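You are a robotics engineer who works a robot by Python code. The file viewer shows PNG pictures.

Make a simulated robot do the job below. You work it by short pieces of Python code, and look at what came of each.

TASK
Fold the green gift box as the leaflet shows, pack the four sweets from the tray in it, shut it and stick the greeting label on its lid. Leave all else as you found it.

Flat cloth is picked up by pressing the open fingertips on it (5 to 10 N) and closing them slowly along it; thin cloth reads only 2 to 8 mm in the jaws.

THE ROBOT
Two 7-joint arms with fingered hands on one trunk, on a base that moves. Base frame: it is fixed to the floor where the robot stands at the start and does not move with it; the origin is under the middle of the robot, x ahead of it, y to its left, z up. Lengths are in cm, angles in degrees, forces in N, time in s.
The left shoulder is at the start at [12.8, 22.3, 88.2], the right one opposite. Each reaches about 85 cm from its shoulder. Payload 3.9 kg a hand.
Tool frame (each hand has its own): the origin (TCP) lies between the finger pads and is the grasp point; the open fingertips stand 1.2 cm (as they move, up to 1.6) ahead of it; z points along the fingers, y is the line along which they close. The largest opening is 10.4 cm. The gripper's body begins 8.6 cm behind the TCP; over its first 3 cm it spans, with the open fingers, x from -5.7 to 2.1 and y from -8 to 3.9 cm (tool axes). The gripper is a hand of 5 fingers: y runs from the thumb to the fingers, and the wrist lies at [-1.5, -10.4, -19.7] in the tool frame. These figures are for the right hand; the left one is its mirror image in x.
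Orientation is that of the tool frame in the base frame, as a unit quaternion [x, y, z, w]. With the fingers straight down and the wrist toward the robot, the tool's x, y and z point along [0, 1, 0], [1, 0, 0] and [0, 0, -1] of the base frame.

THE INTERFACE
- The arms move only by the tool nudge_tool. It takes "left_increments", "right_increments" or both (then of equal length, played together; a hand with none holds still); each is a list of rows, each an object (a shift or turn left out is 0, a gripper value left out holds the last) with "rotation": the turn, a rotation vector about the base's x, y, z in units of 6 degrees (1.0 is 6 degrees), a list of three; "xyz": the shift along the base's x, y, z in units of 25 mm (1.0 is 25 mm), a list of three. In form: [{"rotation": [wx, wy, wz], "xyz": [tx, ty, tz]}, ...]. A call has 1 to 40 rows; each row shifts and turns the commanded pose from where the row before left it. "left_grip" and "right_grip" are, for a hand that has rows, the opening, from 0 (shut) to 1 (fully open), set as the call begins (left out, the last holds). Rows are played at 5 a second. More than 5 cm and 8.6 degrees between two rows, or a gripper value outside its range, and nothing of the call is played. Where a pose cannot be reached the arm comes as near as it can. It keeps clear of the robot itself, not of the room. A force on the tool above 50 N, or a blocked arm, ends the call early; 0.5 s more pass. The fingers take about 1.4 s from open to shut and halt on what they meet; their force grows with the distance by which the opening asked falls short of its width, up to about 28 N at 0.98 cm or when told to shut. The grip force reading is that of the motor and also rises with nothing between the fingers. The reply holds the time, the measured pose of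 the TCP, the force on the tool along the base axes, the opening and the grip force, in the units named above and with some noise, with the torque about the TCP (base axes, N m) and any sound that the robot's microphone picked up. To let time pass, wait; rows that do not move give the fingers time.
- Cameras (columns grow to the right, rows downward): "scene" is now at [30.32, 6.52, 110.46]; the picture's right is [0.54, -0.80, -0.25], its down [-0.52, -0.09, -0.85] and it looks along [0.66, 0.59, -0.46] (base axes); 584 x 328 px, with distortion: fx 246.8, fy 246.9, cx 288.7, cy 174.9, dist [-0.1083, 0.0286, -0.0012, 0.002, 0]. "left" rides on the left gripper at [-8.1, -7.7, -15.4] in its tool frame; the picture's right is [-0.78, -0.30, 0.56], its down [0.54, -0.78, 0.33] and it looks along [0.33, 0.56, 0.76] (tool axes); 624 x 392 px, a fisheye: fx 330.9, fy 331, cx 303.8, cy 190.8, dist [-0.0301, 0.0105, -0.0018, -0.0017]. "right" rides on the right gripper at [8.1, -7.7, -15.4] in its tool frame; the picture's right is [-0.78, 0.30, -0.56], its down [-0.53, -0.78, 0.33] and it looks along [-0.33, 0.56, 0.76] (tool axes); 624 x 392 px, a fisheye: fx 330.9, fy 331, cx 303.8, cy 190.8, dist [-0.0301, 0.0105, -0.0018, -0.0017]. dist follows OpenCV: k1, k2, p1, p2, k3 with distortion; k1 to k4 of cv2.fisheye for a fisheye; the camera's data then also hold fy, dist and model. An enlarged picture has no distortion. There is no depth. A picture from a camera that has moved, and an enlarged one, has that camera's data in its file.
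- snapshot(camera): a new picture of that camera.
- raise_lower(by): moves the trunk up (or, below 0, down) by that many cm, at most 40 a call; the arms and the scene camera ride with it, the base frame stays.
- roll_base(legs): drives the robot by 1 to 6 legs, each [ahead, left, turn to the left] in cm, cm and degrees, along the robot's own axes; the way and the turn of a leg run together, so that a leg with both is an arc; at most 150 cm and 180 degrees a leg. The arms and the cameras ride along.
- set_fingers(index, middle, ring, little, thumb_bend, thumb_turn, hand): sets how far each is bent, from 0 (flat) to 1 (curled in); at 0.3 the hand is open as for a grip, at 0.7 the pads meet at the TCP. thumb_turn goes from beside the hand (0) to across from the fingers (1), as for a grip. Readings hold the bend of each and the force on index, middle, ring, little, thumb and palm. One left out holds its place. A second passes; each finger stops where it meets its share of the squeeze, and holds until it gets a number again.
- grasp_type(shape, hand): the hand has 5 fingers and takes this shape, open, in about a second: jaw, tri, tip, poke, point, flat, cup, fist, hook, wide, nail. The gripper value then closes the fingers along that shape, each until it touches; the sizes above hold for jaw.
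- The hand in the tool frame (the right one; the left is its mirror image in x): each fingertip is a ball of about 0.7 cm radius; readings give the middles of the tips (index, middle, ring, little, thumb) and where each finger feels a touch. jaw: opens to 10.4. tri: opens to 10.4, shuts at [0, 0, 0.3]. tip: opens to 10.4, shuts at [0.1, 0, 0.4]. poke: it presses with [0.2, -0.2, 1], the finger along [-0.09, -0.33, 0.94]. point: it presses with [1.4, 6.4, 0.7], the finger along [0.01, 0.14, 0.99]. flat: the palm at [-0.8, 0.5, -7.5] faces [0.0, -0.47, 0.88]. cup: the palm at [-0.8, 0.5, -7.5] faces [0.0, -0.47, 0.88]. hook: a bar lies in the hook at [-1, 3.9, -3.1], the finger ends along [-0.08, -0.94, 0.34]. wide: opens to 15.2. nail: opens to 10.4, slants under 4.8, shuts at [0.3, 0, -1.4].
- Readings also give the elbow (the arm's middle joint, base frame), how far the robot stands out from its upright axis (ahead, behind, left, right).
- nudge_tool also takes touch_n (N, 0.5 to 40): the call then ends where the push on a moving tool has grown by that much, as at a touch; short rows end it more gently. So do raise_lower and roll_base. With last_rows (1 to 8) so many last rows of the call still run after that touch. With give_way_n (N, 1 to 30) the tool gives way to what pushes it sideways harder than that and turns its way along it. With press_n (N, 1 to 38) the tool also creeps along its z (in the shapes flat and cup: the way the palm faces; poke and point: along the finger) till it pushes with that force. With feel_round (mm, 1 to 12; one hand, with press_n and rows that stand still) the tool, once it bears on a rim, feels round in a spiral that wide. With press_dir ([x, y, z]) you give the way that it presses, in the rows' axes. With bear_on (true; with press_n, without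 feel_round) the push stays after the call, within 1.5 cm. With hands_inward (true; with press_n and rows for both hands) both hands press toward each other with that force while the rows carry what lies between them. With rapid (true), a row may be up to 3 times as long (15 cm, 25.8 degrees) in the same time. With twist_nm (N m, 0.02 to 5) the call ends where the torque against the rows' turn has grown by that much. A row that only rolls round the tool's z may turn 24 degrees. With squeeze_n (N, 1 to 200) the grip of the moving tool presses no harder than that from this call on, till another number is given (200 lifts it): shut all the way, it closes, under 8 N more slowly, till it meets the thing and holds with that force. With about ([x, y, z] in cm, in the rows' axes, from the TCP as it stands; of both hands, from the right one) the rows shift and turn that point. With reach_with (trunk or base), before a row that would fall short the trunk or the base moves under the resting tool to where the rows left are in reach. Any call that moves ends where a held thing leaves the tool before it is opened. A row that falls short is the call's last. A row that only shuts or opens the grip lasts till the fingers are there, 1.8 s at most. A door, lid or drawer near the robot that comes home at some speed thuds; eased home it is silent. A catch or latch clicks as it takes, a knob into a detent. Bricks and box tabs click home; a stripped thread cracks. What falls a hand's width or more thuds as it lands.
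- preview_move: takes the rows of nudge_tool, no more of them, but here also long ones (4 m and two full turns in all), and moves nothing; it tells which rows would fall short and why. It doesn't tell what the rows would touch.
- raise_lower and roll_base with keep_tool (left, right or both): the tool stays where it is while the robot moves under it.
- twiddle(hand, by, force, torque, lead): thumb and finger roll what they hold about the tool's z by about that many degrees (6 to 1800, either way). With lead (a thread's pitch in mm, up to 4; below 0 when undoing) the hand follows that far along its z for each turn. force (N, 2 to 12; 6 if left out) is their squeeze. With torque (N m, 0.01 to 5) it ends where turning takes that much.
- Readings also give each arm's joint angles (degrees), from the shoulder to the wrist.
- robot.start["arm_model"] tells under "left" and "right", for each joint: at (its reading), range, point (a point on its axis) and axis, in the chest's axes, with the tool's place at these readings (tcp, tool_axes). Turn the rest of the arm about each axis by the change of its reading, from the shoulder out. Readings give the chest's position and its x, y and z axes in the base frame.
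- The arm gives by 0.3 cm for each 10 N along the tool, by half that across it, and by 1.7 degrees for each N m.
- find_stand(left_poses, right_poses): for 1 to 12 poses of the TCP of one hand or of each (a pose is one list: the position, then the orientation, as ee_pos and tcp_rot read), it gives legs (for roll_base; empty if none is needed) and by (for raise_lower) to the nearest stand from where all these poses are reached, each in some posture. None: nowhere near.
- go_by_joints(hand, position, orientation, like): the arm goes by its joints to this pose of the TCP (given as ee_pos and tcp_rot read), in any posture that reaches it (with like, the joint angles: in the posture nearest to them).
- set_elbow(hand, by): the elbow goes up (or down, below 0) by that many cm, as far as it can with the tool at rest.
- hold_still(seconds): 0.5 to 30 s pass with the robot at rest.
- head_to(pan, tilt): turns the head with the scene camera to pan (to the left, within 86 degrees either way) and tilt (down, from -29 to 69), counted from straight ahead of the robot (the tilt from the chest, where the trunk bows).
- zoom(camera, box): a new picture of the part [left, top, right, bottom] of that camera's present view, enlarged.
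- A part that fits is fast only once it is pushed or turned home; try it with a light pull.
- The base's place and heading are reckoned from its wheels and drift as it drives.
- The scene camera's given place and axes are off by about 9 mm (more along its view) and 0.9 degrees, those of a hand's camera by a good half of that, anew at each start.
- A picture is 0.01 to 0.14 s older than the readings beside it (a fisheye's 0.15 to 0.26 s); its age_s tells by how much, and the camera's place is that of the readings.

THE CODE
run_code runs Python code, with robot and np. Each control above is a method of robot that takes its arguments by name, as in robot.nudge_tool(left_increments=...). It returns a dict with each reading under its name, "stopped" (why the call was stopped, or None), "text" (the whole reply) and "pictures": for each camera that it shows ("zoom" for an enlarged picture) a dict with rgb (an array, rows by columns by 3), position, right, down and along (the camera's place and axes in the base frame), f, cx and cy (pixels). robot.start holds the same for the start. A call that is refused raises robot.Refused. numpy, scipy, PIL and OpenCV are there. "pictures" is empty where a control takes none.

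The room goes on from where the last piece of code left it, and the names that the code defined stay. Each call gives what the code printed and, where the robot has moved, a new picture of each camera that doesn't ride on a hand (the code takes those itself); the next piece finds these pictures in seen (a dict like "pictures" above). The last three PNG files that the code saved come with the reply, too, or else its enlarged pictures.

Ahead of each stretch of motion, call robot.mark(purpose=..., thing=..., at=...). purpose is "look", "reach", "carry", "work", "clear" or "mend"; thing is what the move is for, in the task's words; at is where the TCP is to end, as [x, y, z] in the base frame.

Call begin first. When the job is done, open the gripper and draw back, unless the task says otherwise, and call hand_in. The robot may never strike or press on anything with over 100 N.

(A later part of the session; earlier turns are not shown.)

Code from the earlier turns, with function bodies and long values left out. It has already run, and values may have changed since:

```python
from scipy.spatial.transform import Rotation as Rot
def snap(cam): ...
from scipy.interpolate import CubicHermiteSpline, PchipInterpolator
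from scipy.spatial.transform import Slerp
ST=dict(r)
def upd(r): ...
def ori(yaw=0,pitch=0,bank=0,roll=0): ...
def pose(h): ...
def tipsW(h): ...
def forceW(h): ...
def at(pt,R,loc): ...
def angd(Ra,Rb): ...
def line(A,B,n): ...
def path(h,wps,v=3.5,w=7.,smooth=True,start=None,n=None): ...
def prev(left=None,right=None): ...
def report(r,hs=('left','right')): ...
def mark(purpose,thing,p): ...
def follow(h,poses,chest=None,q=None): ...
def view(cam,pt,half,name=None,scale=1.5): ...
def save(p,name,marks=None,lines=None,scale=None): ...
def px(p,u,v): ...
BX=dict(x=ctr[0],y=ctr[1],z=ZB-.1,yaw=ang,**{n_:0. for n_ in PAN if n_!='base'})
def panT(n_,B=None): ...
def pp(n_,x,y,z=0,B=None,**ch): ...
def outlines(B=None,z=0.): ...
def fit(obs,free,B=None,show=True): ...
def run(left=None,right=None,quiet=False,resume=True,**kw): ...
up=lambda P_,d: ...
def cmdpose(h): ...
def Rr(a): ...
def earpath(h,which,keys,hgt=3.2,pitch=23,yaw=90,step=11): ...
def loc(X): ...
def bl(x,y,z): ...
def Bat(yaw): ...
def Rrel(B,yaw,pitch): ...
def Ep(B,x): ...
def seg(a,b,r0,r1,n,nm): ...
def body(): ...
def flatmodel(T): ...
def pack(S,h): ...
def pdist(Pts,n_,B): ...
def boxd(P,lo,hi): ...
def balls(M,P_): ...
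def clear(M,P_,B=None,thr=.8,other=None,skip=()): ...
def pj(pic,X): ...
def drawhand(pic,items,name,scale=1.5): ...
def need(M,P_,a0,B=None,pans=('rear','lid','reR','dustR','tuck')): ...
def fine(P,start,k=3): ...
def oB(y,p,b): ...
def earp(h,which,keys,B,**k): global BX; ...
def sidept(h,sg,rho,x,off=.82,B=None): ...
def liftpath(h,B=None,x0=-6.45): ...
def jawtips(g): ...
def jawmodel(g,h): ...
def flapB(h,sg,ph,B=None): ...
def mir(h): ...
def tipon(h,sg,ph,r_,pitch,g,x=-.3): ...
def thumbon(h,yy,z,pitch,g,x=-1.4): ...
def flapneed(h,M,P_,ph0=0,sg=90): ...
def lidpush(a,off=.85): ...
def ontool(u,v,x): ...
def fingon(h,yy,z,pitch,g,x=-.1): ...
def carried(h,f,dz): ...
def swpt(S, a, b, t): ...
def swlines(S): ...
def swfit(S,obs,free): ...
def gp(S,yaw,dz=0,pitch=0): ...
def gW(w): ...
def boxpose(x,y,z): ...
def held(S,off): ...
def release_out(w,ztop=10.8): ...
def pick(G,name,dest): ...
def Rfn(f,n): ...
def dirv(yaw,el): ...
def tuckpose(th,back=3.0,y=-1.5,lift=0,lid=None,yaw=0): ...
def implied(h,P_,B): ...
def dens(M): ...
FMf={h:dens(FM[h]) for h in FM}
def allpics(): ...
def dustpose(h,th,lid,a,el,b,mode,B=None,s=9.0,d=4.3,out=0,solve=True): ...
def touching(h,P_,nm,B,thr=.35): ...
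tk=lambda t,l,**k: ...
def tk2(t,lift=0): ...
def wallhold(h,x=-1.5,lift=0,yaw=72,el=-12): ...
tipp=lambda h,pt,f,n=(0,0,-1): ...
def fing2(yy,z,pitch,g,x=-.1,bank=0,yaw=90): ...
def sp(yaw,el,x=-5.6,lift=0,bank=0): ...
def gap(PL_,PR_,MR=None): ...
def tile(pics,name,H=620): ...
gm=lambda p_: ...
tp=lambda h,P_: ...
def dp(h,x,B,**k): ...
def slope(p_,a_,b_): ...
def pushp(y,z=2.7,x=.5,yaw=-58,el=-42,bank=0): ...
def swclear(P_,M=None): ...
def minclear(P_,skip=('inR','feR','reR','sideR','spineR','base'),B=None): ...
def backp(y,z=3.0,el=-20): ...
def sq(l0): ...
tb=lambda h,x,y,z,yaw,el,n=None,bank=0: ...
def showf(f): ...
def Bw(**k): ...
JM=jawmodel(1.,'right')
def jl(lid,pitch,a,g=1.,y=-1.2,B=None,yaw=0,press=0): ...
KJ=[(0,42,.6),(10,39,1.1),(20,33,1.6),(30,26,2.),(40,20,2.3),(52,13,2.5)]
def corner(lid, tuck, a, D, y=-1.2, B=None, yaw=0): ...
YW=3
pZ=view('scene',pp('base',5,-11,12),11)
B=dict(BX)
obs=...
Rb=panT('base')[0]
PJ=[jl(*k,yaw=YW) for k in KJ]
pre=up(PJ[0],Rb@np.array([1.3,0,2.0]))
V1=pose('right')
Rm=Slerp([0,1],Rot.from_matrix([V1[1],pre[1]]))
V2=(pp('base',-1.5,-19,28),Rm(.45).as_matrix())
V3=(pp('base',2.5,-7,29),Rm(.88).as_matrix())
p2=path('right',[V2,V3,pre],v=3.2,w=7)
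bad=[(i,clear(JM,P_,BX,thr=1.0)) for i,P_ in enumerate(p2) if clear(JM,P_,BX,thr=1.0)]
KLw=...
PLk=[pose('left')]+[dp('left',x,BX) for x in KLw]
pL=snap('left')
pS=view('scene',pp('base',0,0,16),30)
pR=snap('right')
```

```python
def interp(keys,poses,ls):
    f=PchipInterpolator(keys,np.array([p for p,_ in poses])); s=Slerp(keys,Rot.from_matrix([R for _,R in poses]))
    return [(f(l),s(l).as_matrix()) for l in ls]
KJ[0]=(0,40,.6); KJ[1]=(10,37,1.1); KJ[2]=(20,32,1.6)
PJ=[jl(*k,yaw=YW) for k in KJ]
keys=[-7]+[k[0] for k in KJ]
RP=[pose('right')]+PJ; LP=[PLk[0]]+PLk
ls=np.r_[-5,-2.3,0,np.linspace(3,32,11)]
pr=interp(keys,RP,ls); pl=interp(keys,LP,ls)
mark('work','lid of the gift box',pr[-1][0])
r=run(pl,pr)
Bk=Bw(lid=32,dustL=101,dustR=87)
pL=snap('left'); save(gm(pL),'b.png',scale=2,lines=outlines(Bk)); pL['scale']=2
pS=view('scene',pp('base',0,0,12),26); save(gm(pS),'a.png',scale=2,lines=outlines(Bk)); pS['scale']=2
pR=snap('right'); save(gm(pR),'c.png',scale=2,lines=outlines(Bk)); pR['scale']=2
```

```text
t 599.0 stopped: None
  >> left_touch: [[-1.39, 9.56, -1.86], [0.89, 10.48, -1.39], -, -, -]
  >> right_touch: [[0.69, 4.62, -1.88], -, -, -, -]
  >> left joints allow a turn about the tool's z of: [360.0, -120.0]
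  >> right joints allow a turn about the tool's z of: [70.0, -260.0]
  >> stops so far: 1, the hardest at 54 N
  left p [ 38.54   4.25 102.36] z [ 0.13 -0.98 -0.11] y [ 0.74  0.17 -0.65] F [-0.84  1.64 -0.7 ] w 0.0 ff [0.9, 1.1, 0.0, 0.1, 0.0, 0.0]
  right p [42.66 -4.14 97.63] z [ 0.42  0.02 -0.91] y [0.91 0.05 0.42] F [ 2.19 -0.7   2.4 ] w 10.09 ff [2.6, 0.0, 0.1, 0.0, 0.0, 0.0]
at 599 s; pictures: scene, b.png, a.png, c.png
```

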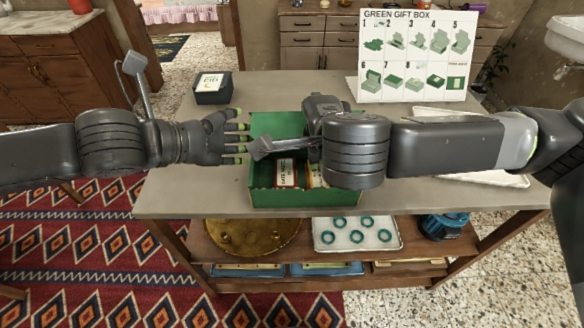

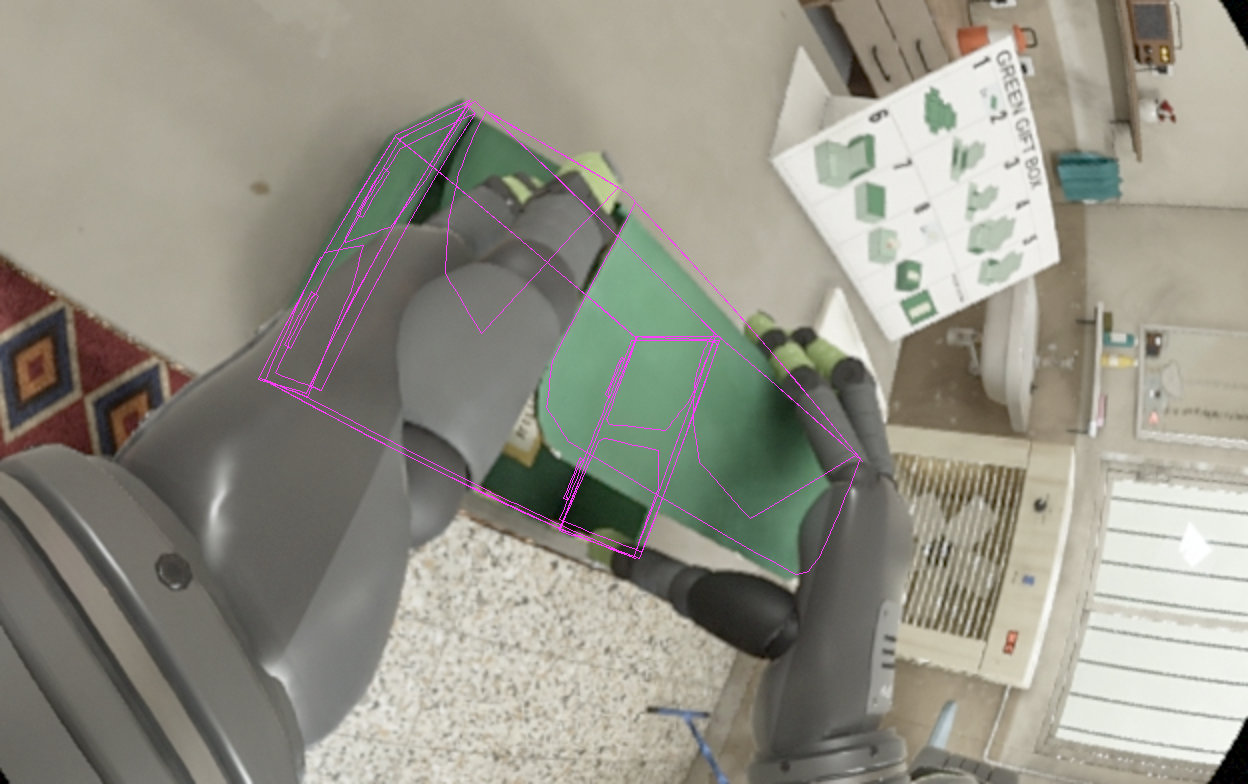

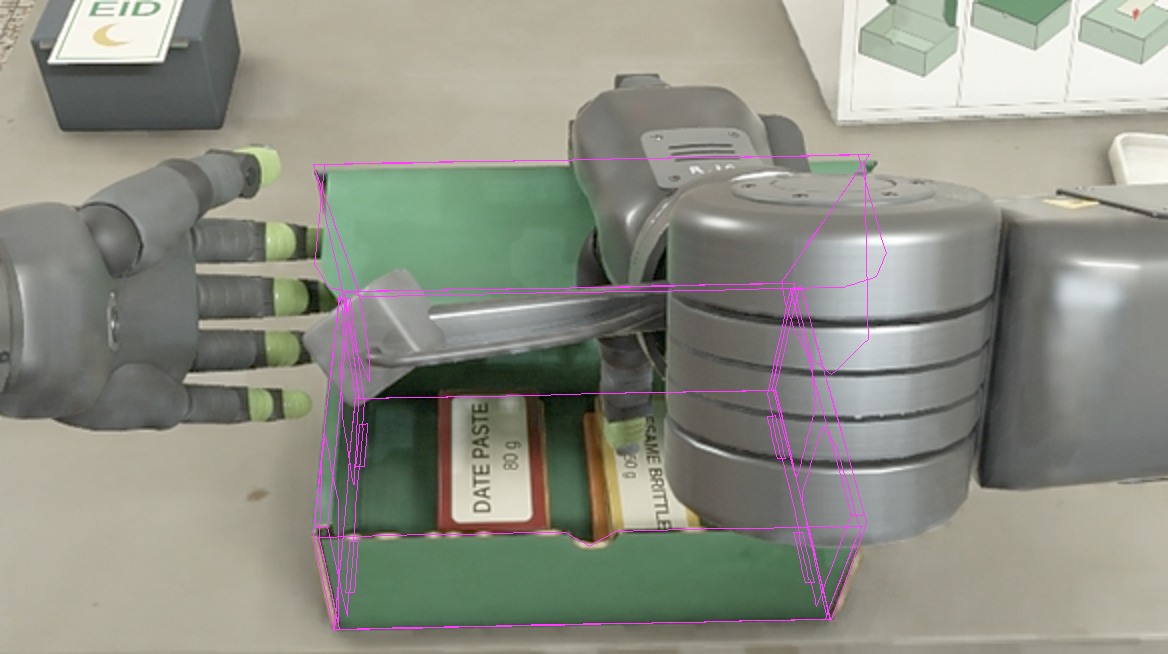

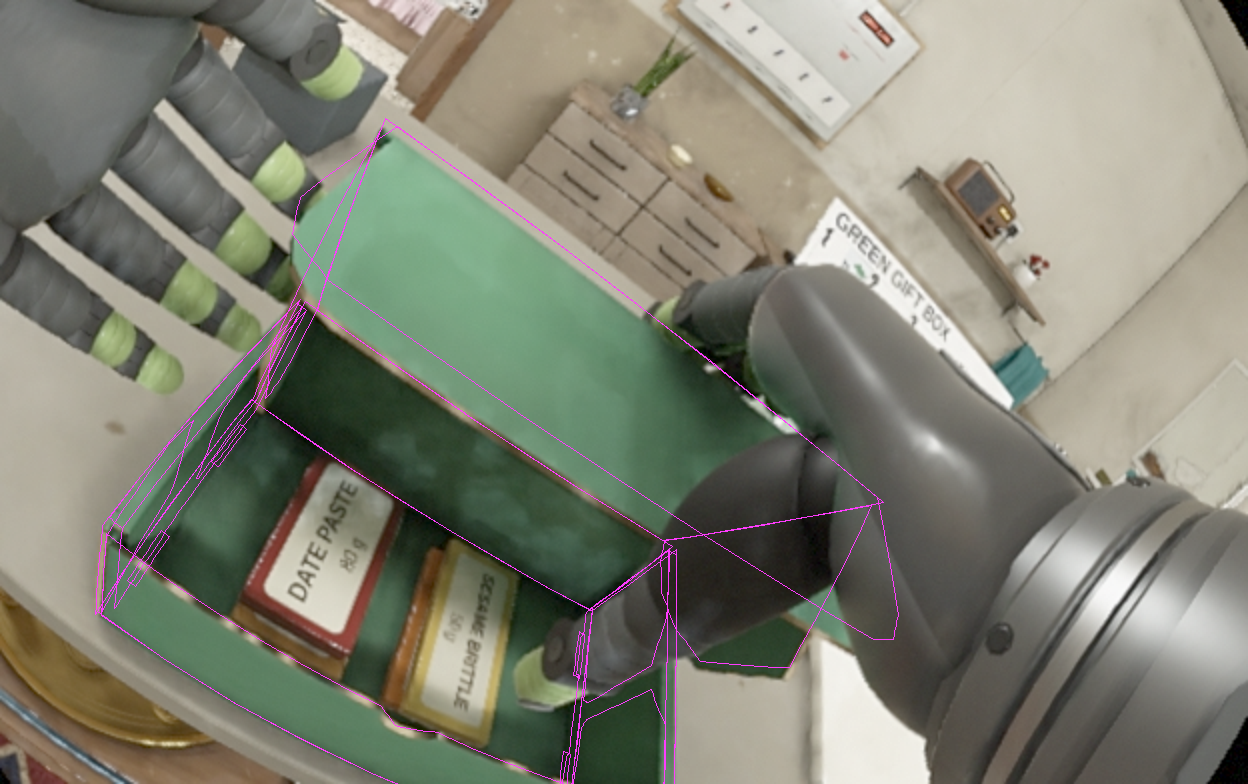

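```python
Bk=Bw(lid=33,dustL=101,dustR=87,tuck=68)
pa=view('right',pp('base',3,-11.5,10),8); save(gm(pa),'a.png',scale=1.3,lines=outlines(Bk))
pb=view('left',pp('base',5,11.5,9),7); save(gm(pb),'b.png',scale=1.3)
print(ST['right_finger forces'],forceW('right'),ST['right_joint angles'])
```

```text
[2.6, 0.0, 0.1, 0.0, 0.0, 0.0] [ 2.19 -0.7   2.4 ] [96.8, 30.1, -87.1, 127.0, 30.9, -94.0, 89.9]
at 599 s; pictures: a.png, b.png
```

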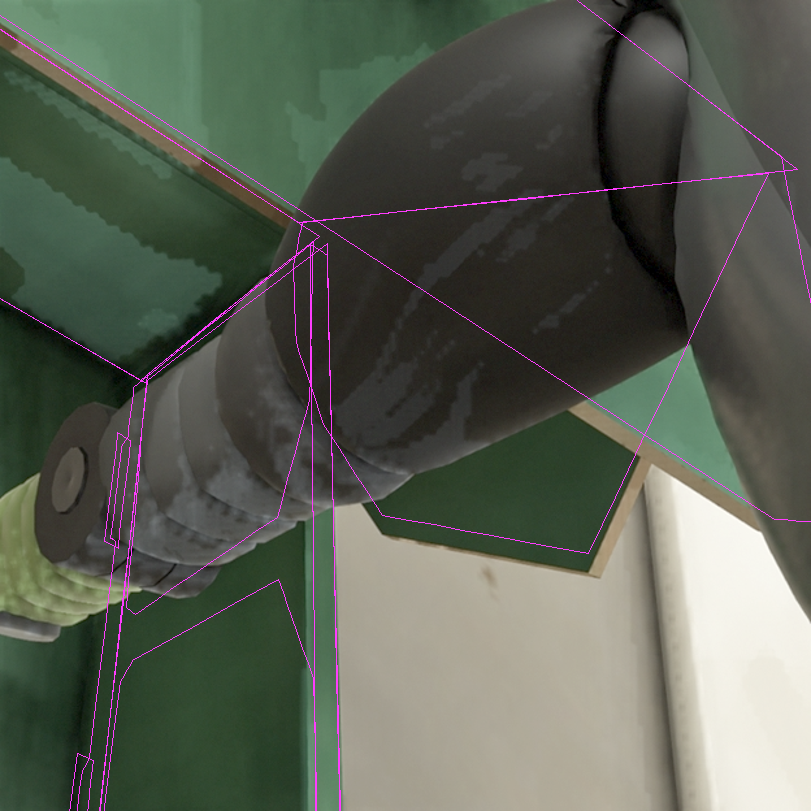

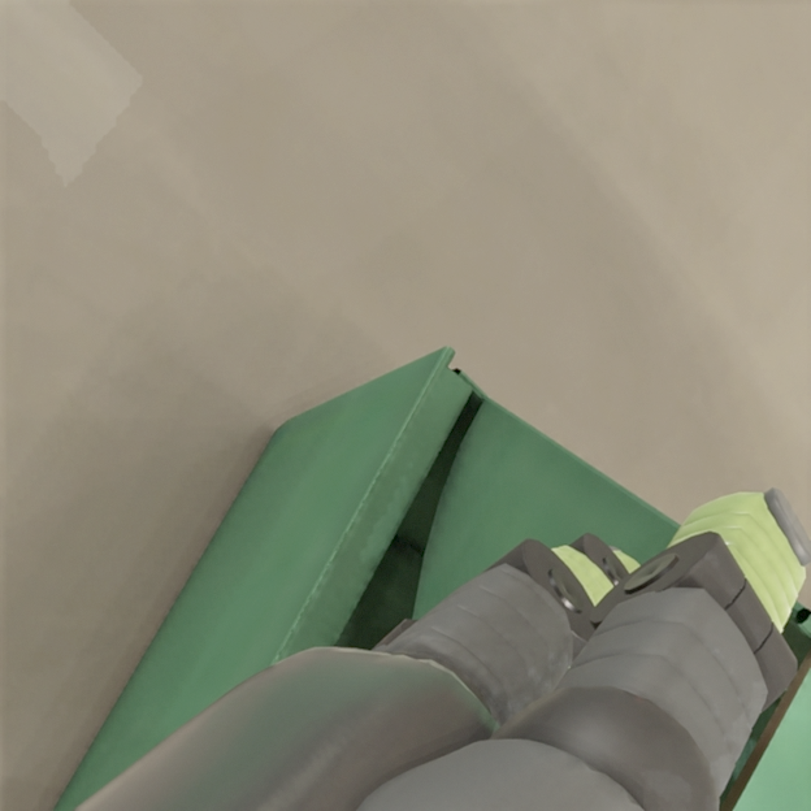

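```python
KJ2=[(41,16,2.3),(51,5,2.4)]
RP=[pose('right')]+[jl(*k,yaw=YW) for k in KJ2]
LP=[pose('left'),dp('left',(100,42,37,40,29,'face',10.4,3.9),BX),dp('left',(99,52,38,44,33,'face',10.5,3.9),BX)]
ls=np.linspace(34.2,51,8)
pr=interp([32,41,51],RP,ls); pl=interp([32,41,51],LP,ls)
for l,P_ in zip(ls,pr): print(round(l),clear(JM,P_,Bw(lid=l+1.5,tuck=68),thr=1.))
mark('work','lid of the gift box',pr[-1][0])
r=run(pl,pr+[pr[-1]]*2,touch_n=5)
Bk=Bw(lid=52,dustL=100,dustR=88,tuck=68)
pL=snap('left'); save(gm(pL),'b.png',scale=2,lines=outlines(Bk)); pL['scale']=2
pS=view('scene',pp('base',0,0,12),26); save(gm(pS),'a.png',scale=2,lines=outlines(Bk)); pS['scale']=2
pR=snap('right'); save(gm(pR),'c.png',scale=2,lines=outlines(Bk)); pR['scale']=2
```

```text
34 ['lid/indextip 0.2-', 'tuck/littletip 0.6-']
37 ['lid/indextip 0.3-', 'tuck/littletip 0.9-']
39 ['lid/indextip 0.3-']
41 ['lid/indextip 0.3-']
44 ['lid/indextip 0.4-']
46 ['lid/indextip 0.4-']
49 ['lid/middletip 0.4-']
51 ['lid/middletip 0.3-']
t 602.4 stopped: None
  >> left_mean force: [-0.62, -0.33, -0.07]
  >> left_touch: [-, [1.12, 10.5, -1.36], -, -, -]
  >> right_mean force: [-0.41, 1.52, 1.17]
  >> right_touch: [[0.58, 4.48, 0.95], -, -, -, -]
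  >> left joints allow a turn about the tool's z of: [90.0, -100.0]
  >> right joints allow a turn about the tool's z of: [130.0, -240.0]
  >> stops so far: 1, the hardest at 54 N
  left p [ 38.69   3.5  100.56] z [ 0.19 -0.97 -0.13] y [ 0.58  0.21 -0.79] F [-0.11  1.61 -0.1 ] w 9.6 ff [0.0, 0.8, 0.3, 0.0, 0.0, 0.1]
  right p [39.09 -3.84 97.01] z [ 0.09  0.01 -1.  ] y [0.99 0.06 0.09] F [ 0.76 -0.24  1.7 ] w 10.12 ff [1.4, 0.0, 0.0, 0.1, 0.0, 0.0]
at 602 s; pictures: scene, b.png, a.png, c.png
```

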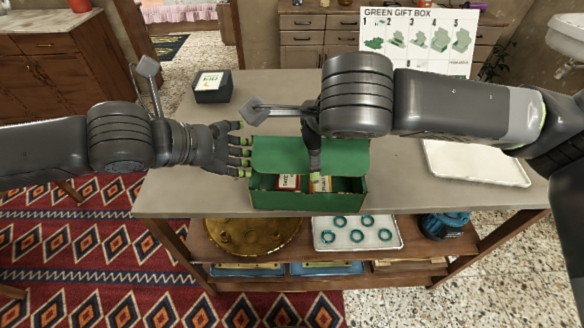

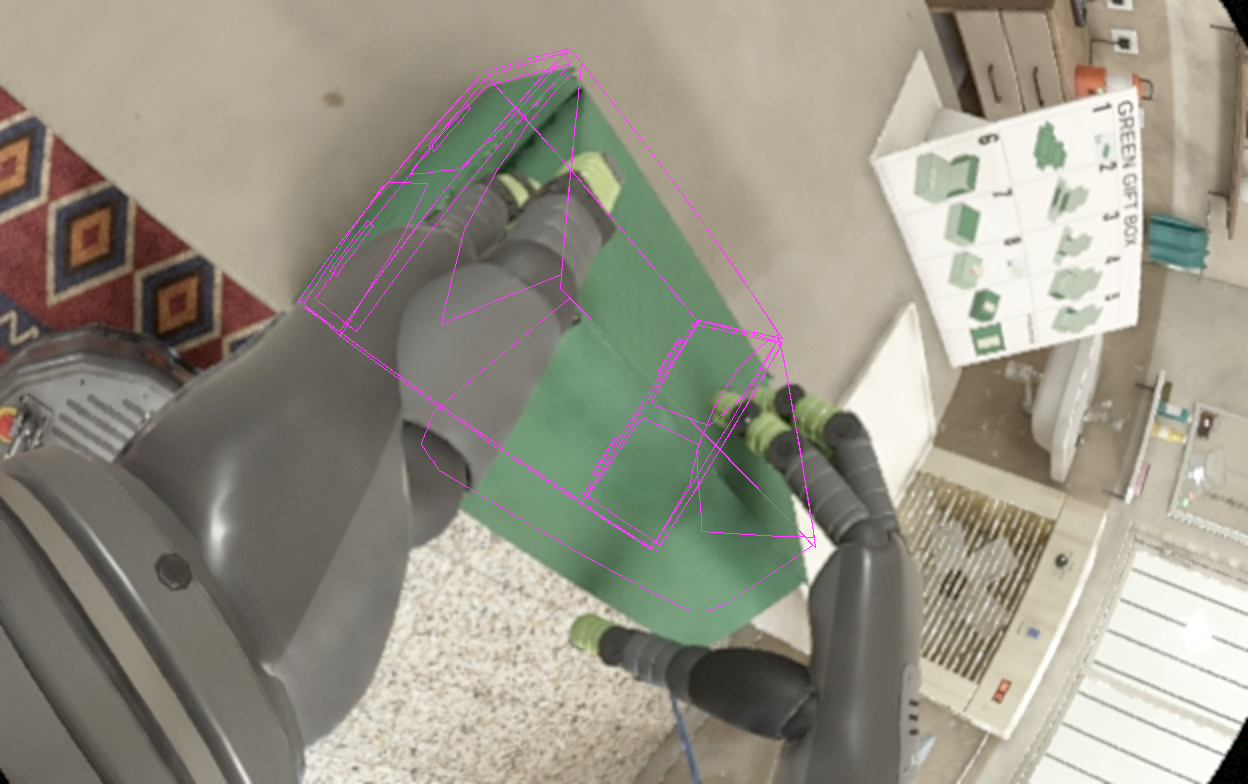

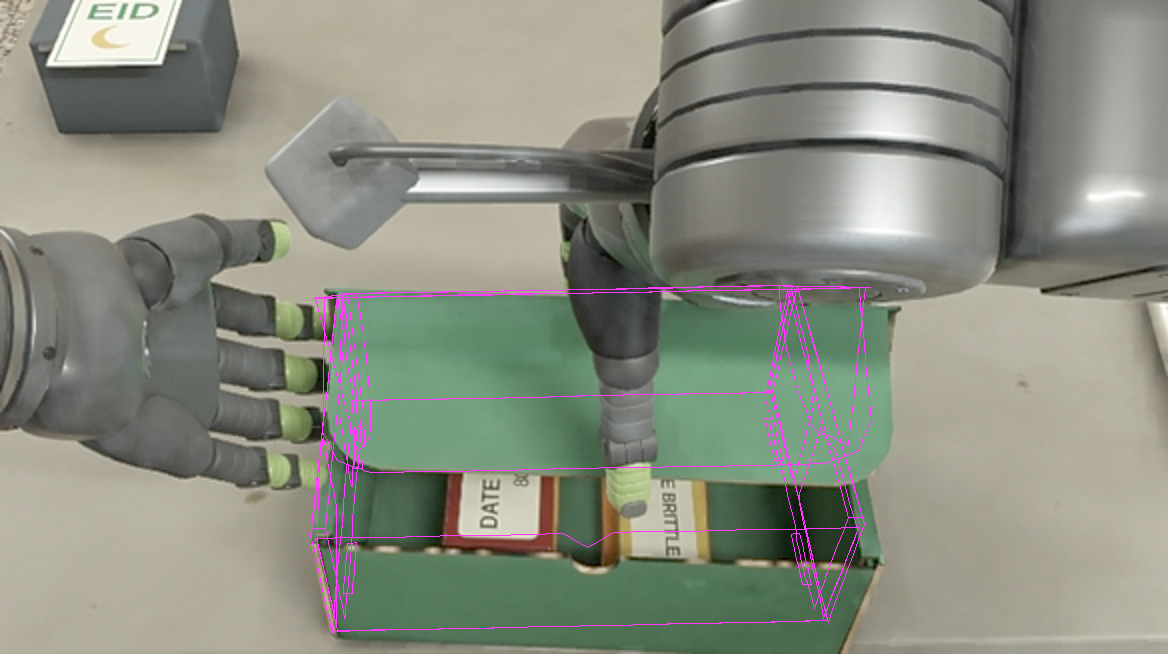

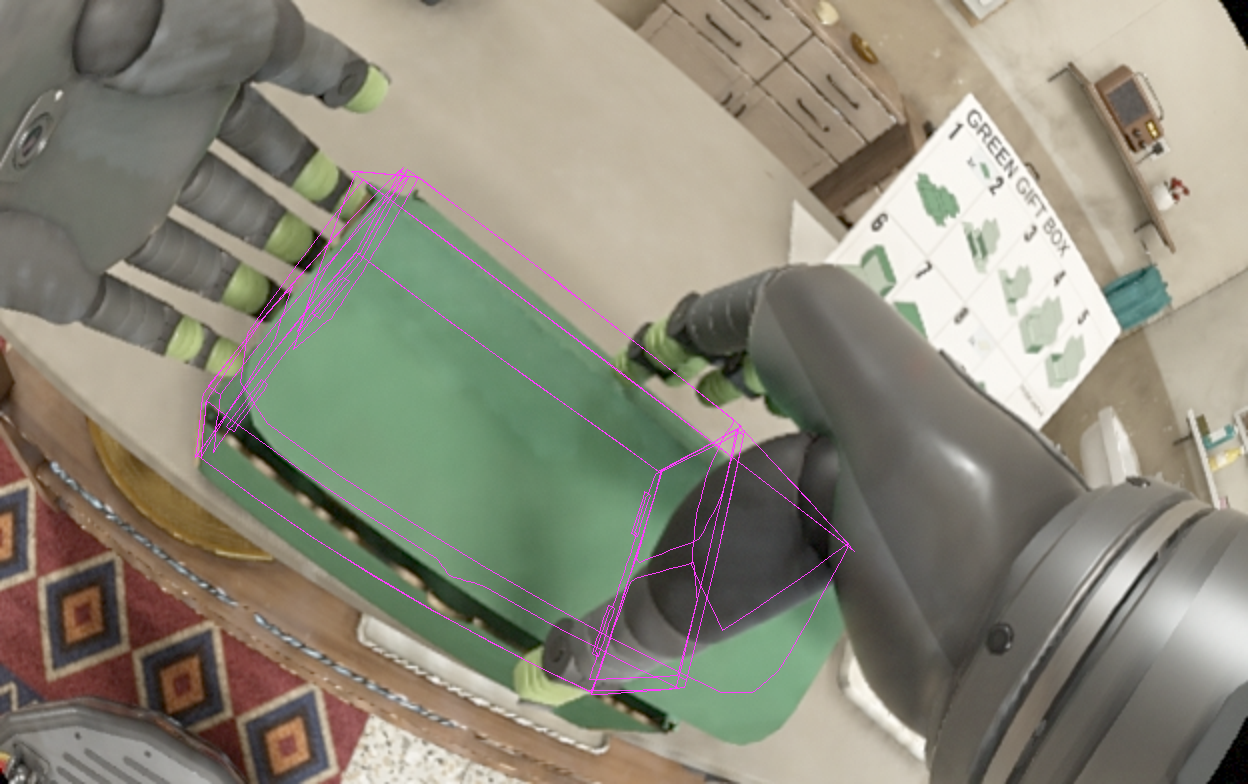

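```python
pS=view('scene',pp('base',-3,0,8),22); save(gm(pS),'a.png',scale=2); pS['scale']=2
save(gm(pL),'b.png',scale=2); save(gm(pR),'c.png',scale=2)
```

```text
at 602 s; pictures: a.png, b.png, c.png
```

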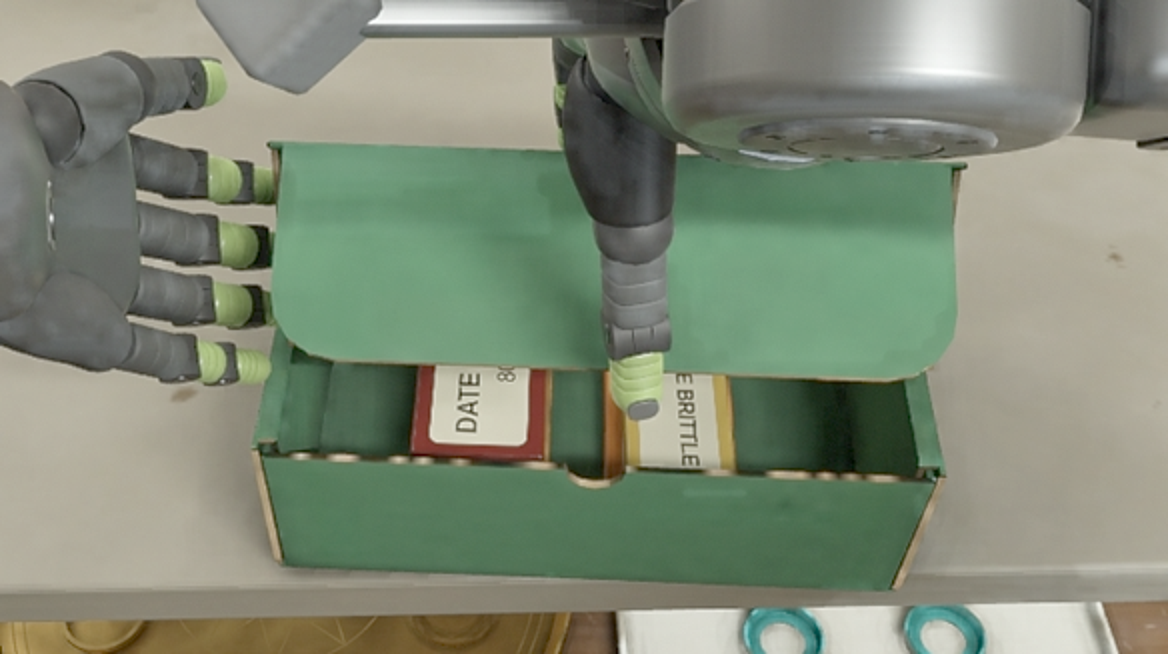

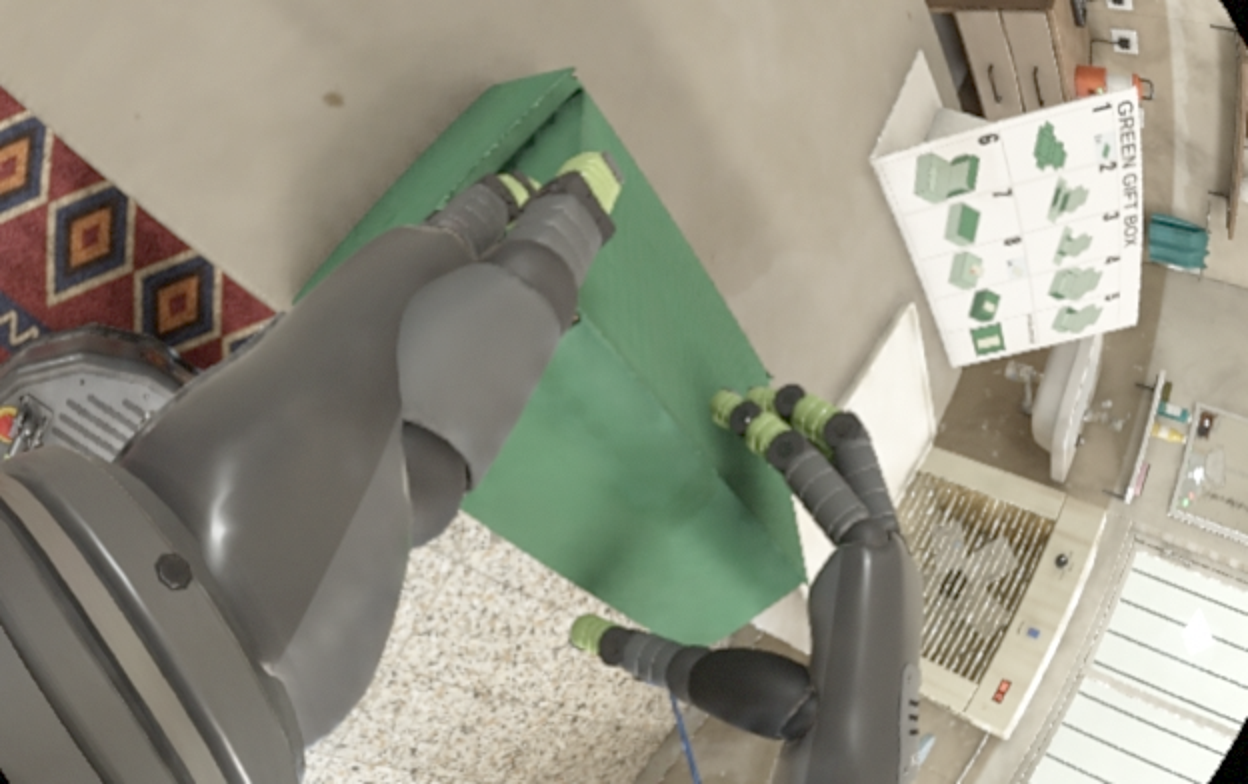

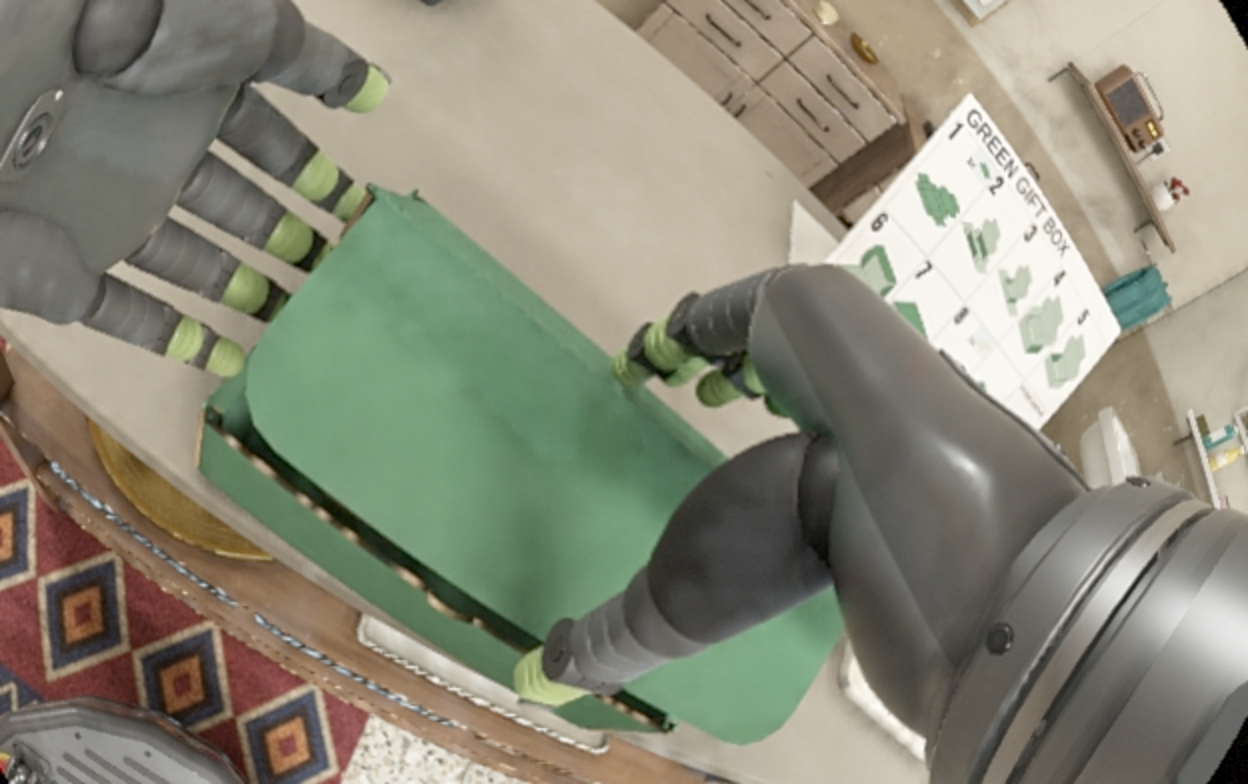

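```python
B=Bw(lid=50,dustL=100,dustR=88,tuck=68)
obs=[(px(pS,281,562),'base',-7.87,12.15),(px(pS,899,587),'base',-7.87,-12.15),(px(pS,254,447),'base',-7.87,12.15,7.75),(px(pS,943,477),'base',-7.87,-12.15,7.75),
(px(pS,270,145),'lid',30.9,11.15),(px(pS,966,167),'lid',30.9,-11.15),(px(pS,335,360),'tuck',38.1,8.8),(px(pS,895,381),'tuck',38.1,-8.8),
(px(pL,574,68),'base',7.87,12.15,7.75),(px(pL,494,85),'base',7.87,12.15,0),(px(pL,583,88),'lid',15.65,11.15),(px(pL,806,582),'lid',30.9,-11.15),(px(pL,578,316),'lid',30.9,11.15),(px(pL,772,378),'base',7.87,-12.15,7.75),
(px(pR,371,186),'lid',30.9,11.15),(px(pR,206,404),'base',-7.87,12.15,7.75),(px(pR,199,468),'base',-7.87,12.15,0),(px(pR,672,728),'base',-7.87,-12.15,7.75)]
fit(obs,['x','y','yaw','rear','lid','tuck'],B=B)
save(gm(pS),'a.png',lines=outlines(B),scale=2); save(gm(pR),'c.png',lines=outlines(B),scale=2)
BX.update(B); Rb=panT('base')[0]
print(np.round(loc(tipsW('right')),1)); print(clear(JM,pose('right'),BX,thr=2.5)); print(np.round(loc(tipsW('left')),1)); print(clear(FMf['left'],pose('left'),BX,thr=1.5))
print('crease',np.round(loc(pp('lid',30.9,0)),1),'tip',np.round(loc(pp('tuck',38.1,0)),1),'flap',np.round(loc(pp('dustL',22.3,17.95)),1),np.round(loc(pp('dustL',27.9,17.95)),1))
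```

```text
{'x': 44.89, 'y': -4.22, 'yaw': -3.14, 'rear': 89.94, 'lid': 48.0, 'tuck': 68.21} res [0.13 0.22 0.14 0.29 0.12 0.16 0.33 0.01 0.43 0.49 0.36 0.13 0.15 0.13 0.31 0.07 0.17 0.26]
[[ -1.    1.3  16.8]
 [  0.2  -0.4  16.9]
 [  0.4  -2.   17.2]
 [  0.2  -3.6  19.2]
 [-11.7  -0.6  16.1]]
['lid/indextip 0.7-', 'tuck/thumbtip 1.3-']
[[-0.8 12.3 13.8]
 [-1.9 11.8 11.6]
 [-4.2 11.7 10.9]
 [-7.5 12.1 11.6]
 [-1.3 13.8 18.9]]
['lid/index 0.8+', 'dustL/middle 0.3-']
crease [-3.5 -0.  18.1] tip [-10.   -0.   14.9] flap [-1.6 10.   7.3] [-5.7 10.  11.1]
at 602 s; pictures: a.png, c.png
```

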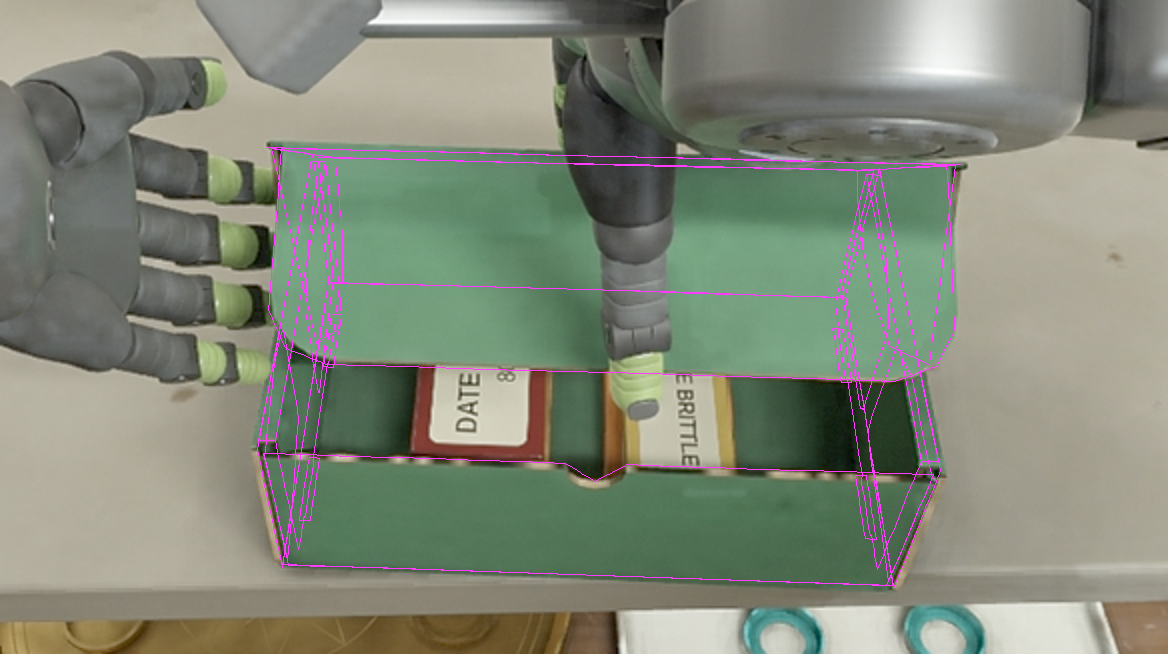

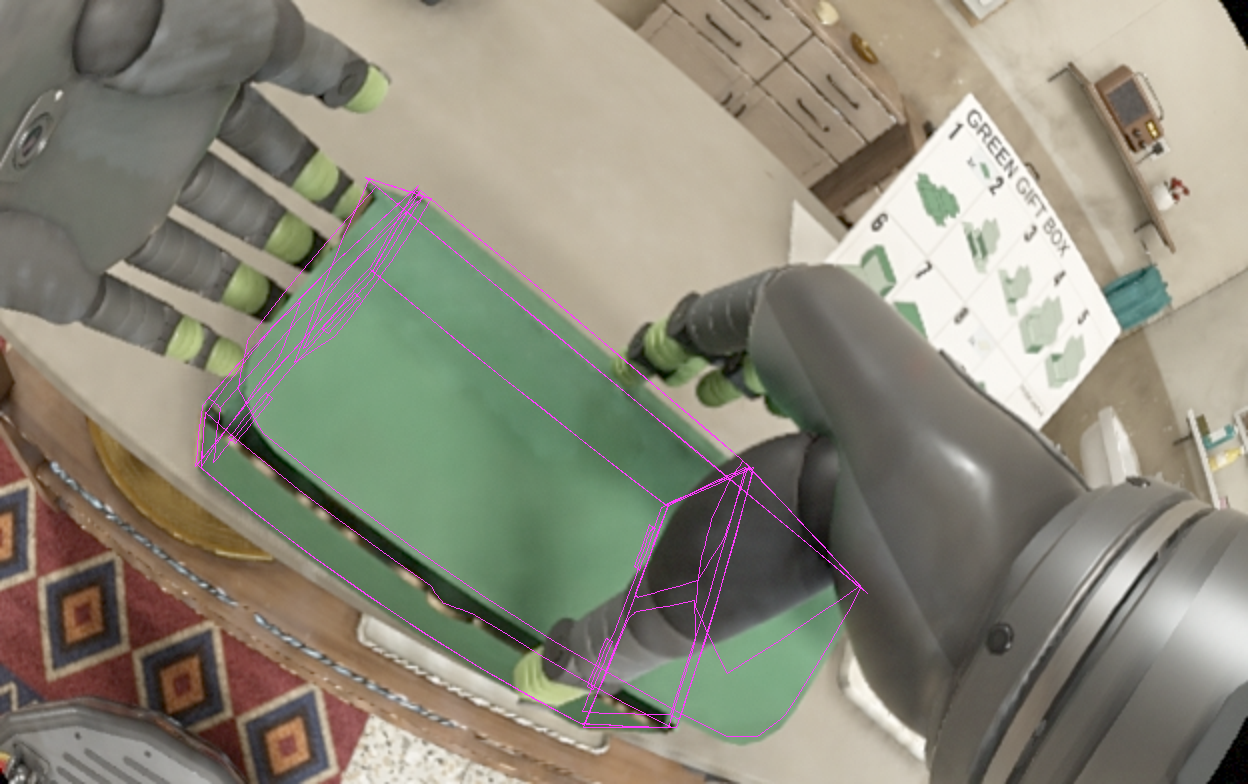

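```python
print(ST['right_fingertips'],[ (k,ST[k]) for k in ST if k.startswith('right') and ('bend' in k or 'finger' in k)])
FTc=np.array([-1.1,4.86,.67]); TTc=np.array([0,-2.1,.6])
def corner(lid,tuck,a,y=-1.1,B=None,yaw=2,F_=None,T_=None):
    F_=FTc if F_ is None else F_; T_=TTc if T_ is None else T_
    B=dict(B or BX); B['lid']=lid; B['tuck']=tuck; D=np.linalg.norm((F_-T_)[1:]); off=np.degrees(np.arctan2(T_[2]-F_[2],F_[1]-T_[1]))
    F=pp('lid',30.9-a,y,-.82,B); bs=np.linspace(1,8,281)
    Ts=np.array([pp('tuck',30.9+b,y,-.86,B) for b in bs]); i=np.abs(np.linalg.norm(Ts-F,axis=1)-D).argmin(); v=(F-Ts[i])@panT('base',B)[0]
    pitch=np.degrees(np.arctan2(v[2],v[0]))-off
    return at(F,ori(B['yaw']+yaw,pitch),F_),pitch,bs[i]
CKk=[(50,70,2.5),(51,82,2.8),(52,95,3.1),(54,108,3.5),(60,108,3.5),(66,107,3.5)]
CK=[]
for lid,tuck,a in CKk:
    P_,pi,b=corner(lid,tuck,a); CK.append(P_); B=Bw(lid=lid,tuck=tuck)
    print(lid,tuck,round(pi,1),round(b,1),np.round(P_[0],1),'tip',np.round(loc(pp('tuck',38.1,0,0,B)),1),'thumb',np.round(loc(P_[0]+P_[1]@TTc),1),'fing',np.round(loc(P_[0]+P_[1]@FTc),1))
fl=follow('right',CK)
for q,e,ea,J in fl: print(np.round(q).astype(int),round(e,1),round(ea,1))
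pv=prev(None,path('right',CK,v=1.5,w=5))
```

```text
[[0.63, 4.89, 0.45], [-1.14, 5.87, 0.43], [-2.71, 5.92, 0.11], [-4.34, 5.7, -1.91], [0.01, -5.95, 0.2]] [('right_finger_force', 0.0), ('right_bend', [0.36, 0.3, 0.3, 0.31, 0.3, 0.97]), ('right_finger forces', [1.4, 0.0, 0.0, 0.1, 0.0, 0.0]), ('right_fingertips', [[0.63, 4.89, 0.45], [-1.14, 5.87, 0.43], [-2.71, 5.92, 0.11], [-4.34, 5.7, -1.91], [0.01, -5.95, 0.2]])]
50 70 5.5 4.6 [38.6 -4.  97.1] tip [-10.1  -0.   14.1] thumb [-8.3 -0.2 16.1] fing [-1.4 -1.1 16.7]
51 82 13.0 4.8 [38.7 -4.1 96.1] tip [-9.3  0.  12.6] thumb [-8.1 -0.2 14.8] fing [-1.3 -1.1 16.3]
52 95 22.1 5.1 [38.9 -4.1 95. ] tip [-8.1 -0.  11.2] thumb [-7.7 -0.2 13.4] fing [-1.2 -1.1 16. ]
54 108 32.7 5.6 [39.3 -4.1 93.6] tip [-6.7 -0.  10. ] thumb [-7.1 -0.2 11.7] fing [-1.1 -1.1 15.4]
60 108 38.7 5.6 [38.7 -4.  92.1] tip [-6.9 -0.   8.4] thumb [-7.4 -0.2 10.2] fing [-1.9 -1.1 14.5]
66 107 43.6 5.6 [38.3 -4.  90.7] tip [-7.  -0.   6.9] thumb [-7.7 -0.2  8.6] fing [-2.5 -1.1 13.4]
[109  27 -89 121  61 -93  94] 0.0 0.0
[112  27 -97 126  53 -92 102] 0.0 0.0
[ 111   25 -102  131   40  -96  109] 0.0 0.0
[ 104   23 -107  134   22 -104  112] 0.0 0.0
[  95   22 -107  135    8 -111  108] 0.0 0.0
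[  80   24 -101  134  -11 -113   97] 0.0 0.0
PREVIEW every row is in reach
right fingertips at the last pose, as now bent (base frame): [[95.4, 4.9, 93.6], [96.8, 6.0, 94.4], [98.4, 6.3, 94.6], [100.4, 5.3, 95.9], [98.3, -2.6, 86.4]]
at 602 s; pictures: scene
```

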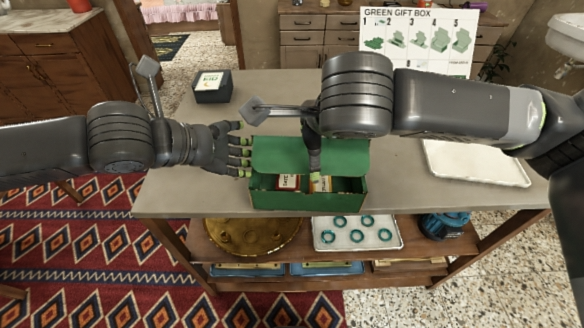

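```python
pr=line(pose('right'),CK[0],3)
Lw=up(pose('left'),Rb@np.array([-1,6,2.5]))
pl=[pose('left')]*2+path('left',[Lw],v=1.6)
mark('work','tuck flap of the gift box',CK[0][0])
r=run(pl,pr)
r=upd(robot.set_fingers(index=.365,middle=.365,ring=.365,little=.3,thumb_bend=.59,hand='right')); report(r,['right'])
print(ST['right_fingertips'],ST['right_bend'])
Bk=Bw(lid=50,tuck=70,dustL=88)
pL=snap('left'); save(gm(pL),'b.png',scale=2,lines=outlines(Bk)); pL['scale']=2
pS=view('scene',pp('base',-3,0,8),22); save(gm(pS),'a.png',scale=2,lines=outlines(Bk)); pS['scale']=2
pR=snap('right'); save(gm(pR),'c.png',scale=2,lines=outlines(Bk)); pR['scale']=2
```

```text
t 605.3 stopped: None
  >> right_touch: [[0.58, 4.65, 0.89], -, -, -, -]
  >> left joints allow a turn about the tool's z of: [360.0, -100.0]
  >> right joints allow a turn about the tool's z of: [120.0, -250.0]
  >> stops so far: 1, the hardest at 54 N
  left p [ 38.34   9.57 102.93] z [ 0.19 -0.97 -0.12] y [ 0.58  0.21 -0.79] F [-0.66 -0.73  0.9 ] w 9.6 ff [0.0, 0.0, 0.1, 0.0, 0.0, 0.0]
  right p [38.47 -4.01 97.14] z [ 0.1  0.  -1. ] y [ 1.   -0.02  0.1 ] F [ 0.79 -0.15  1.9 ] w 10.2 ff [1.7, 0.0, 0.1, 0.0, 0.1, 0.0]
t 606.8 stopped: None
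  >> left_mean force: [-0.15, 0.31, 0.14]
  >> right_mean force: [-0.05, 0.71, 0.66]
  >> right_touch: [[0.67, 4.57, 0.82], -, -, -, [0.39, -3.13, 1.14]]
  >> stops so far: 1, the hardest at 54 N
  right p [38.45 -4.02 97.11] z [ 0.1  0.  -1. ] y [ 1.   -0.02  0.1 ] F [-0.05 -0.82  1.  ] w 6.98 ff [0.8, 0.4, 0.1, 0.1, 1.0, 0.1]
[[0.63, 5.09, 0.41], [-1.07, 5.13, 0.42], [-2.68, 5.6, 0.06], [-4.33, 5.68, -1.83], [0.35, -3.26, 0.52]] [0.36, 0.36, 0.33, 0.32, 0.36, 0.97]
at 607 s; pictures: scene, b.png, a.png, c.png
```

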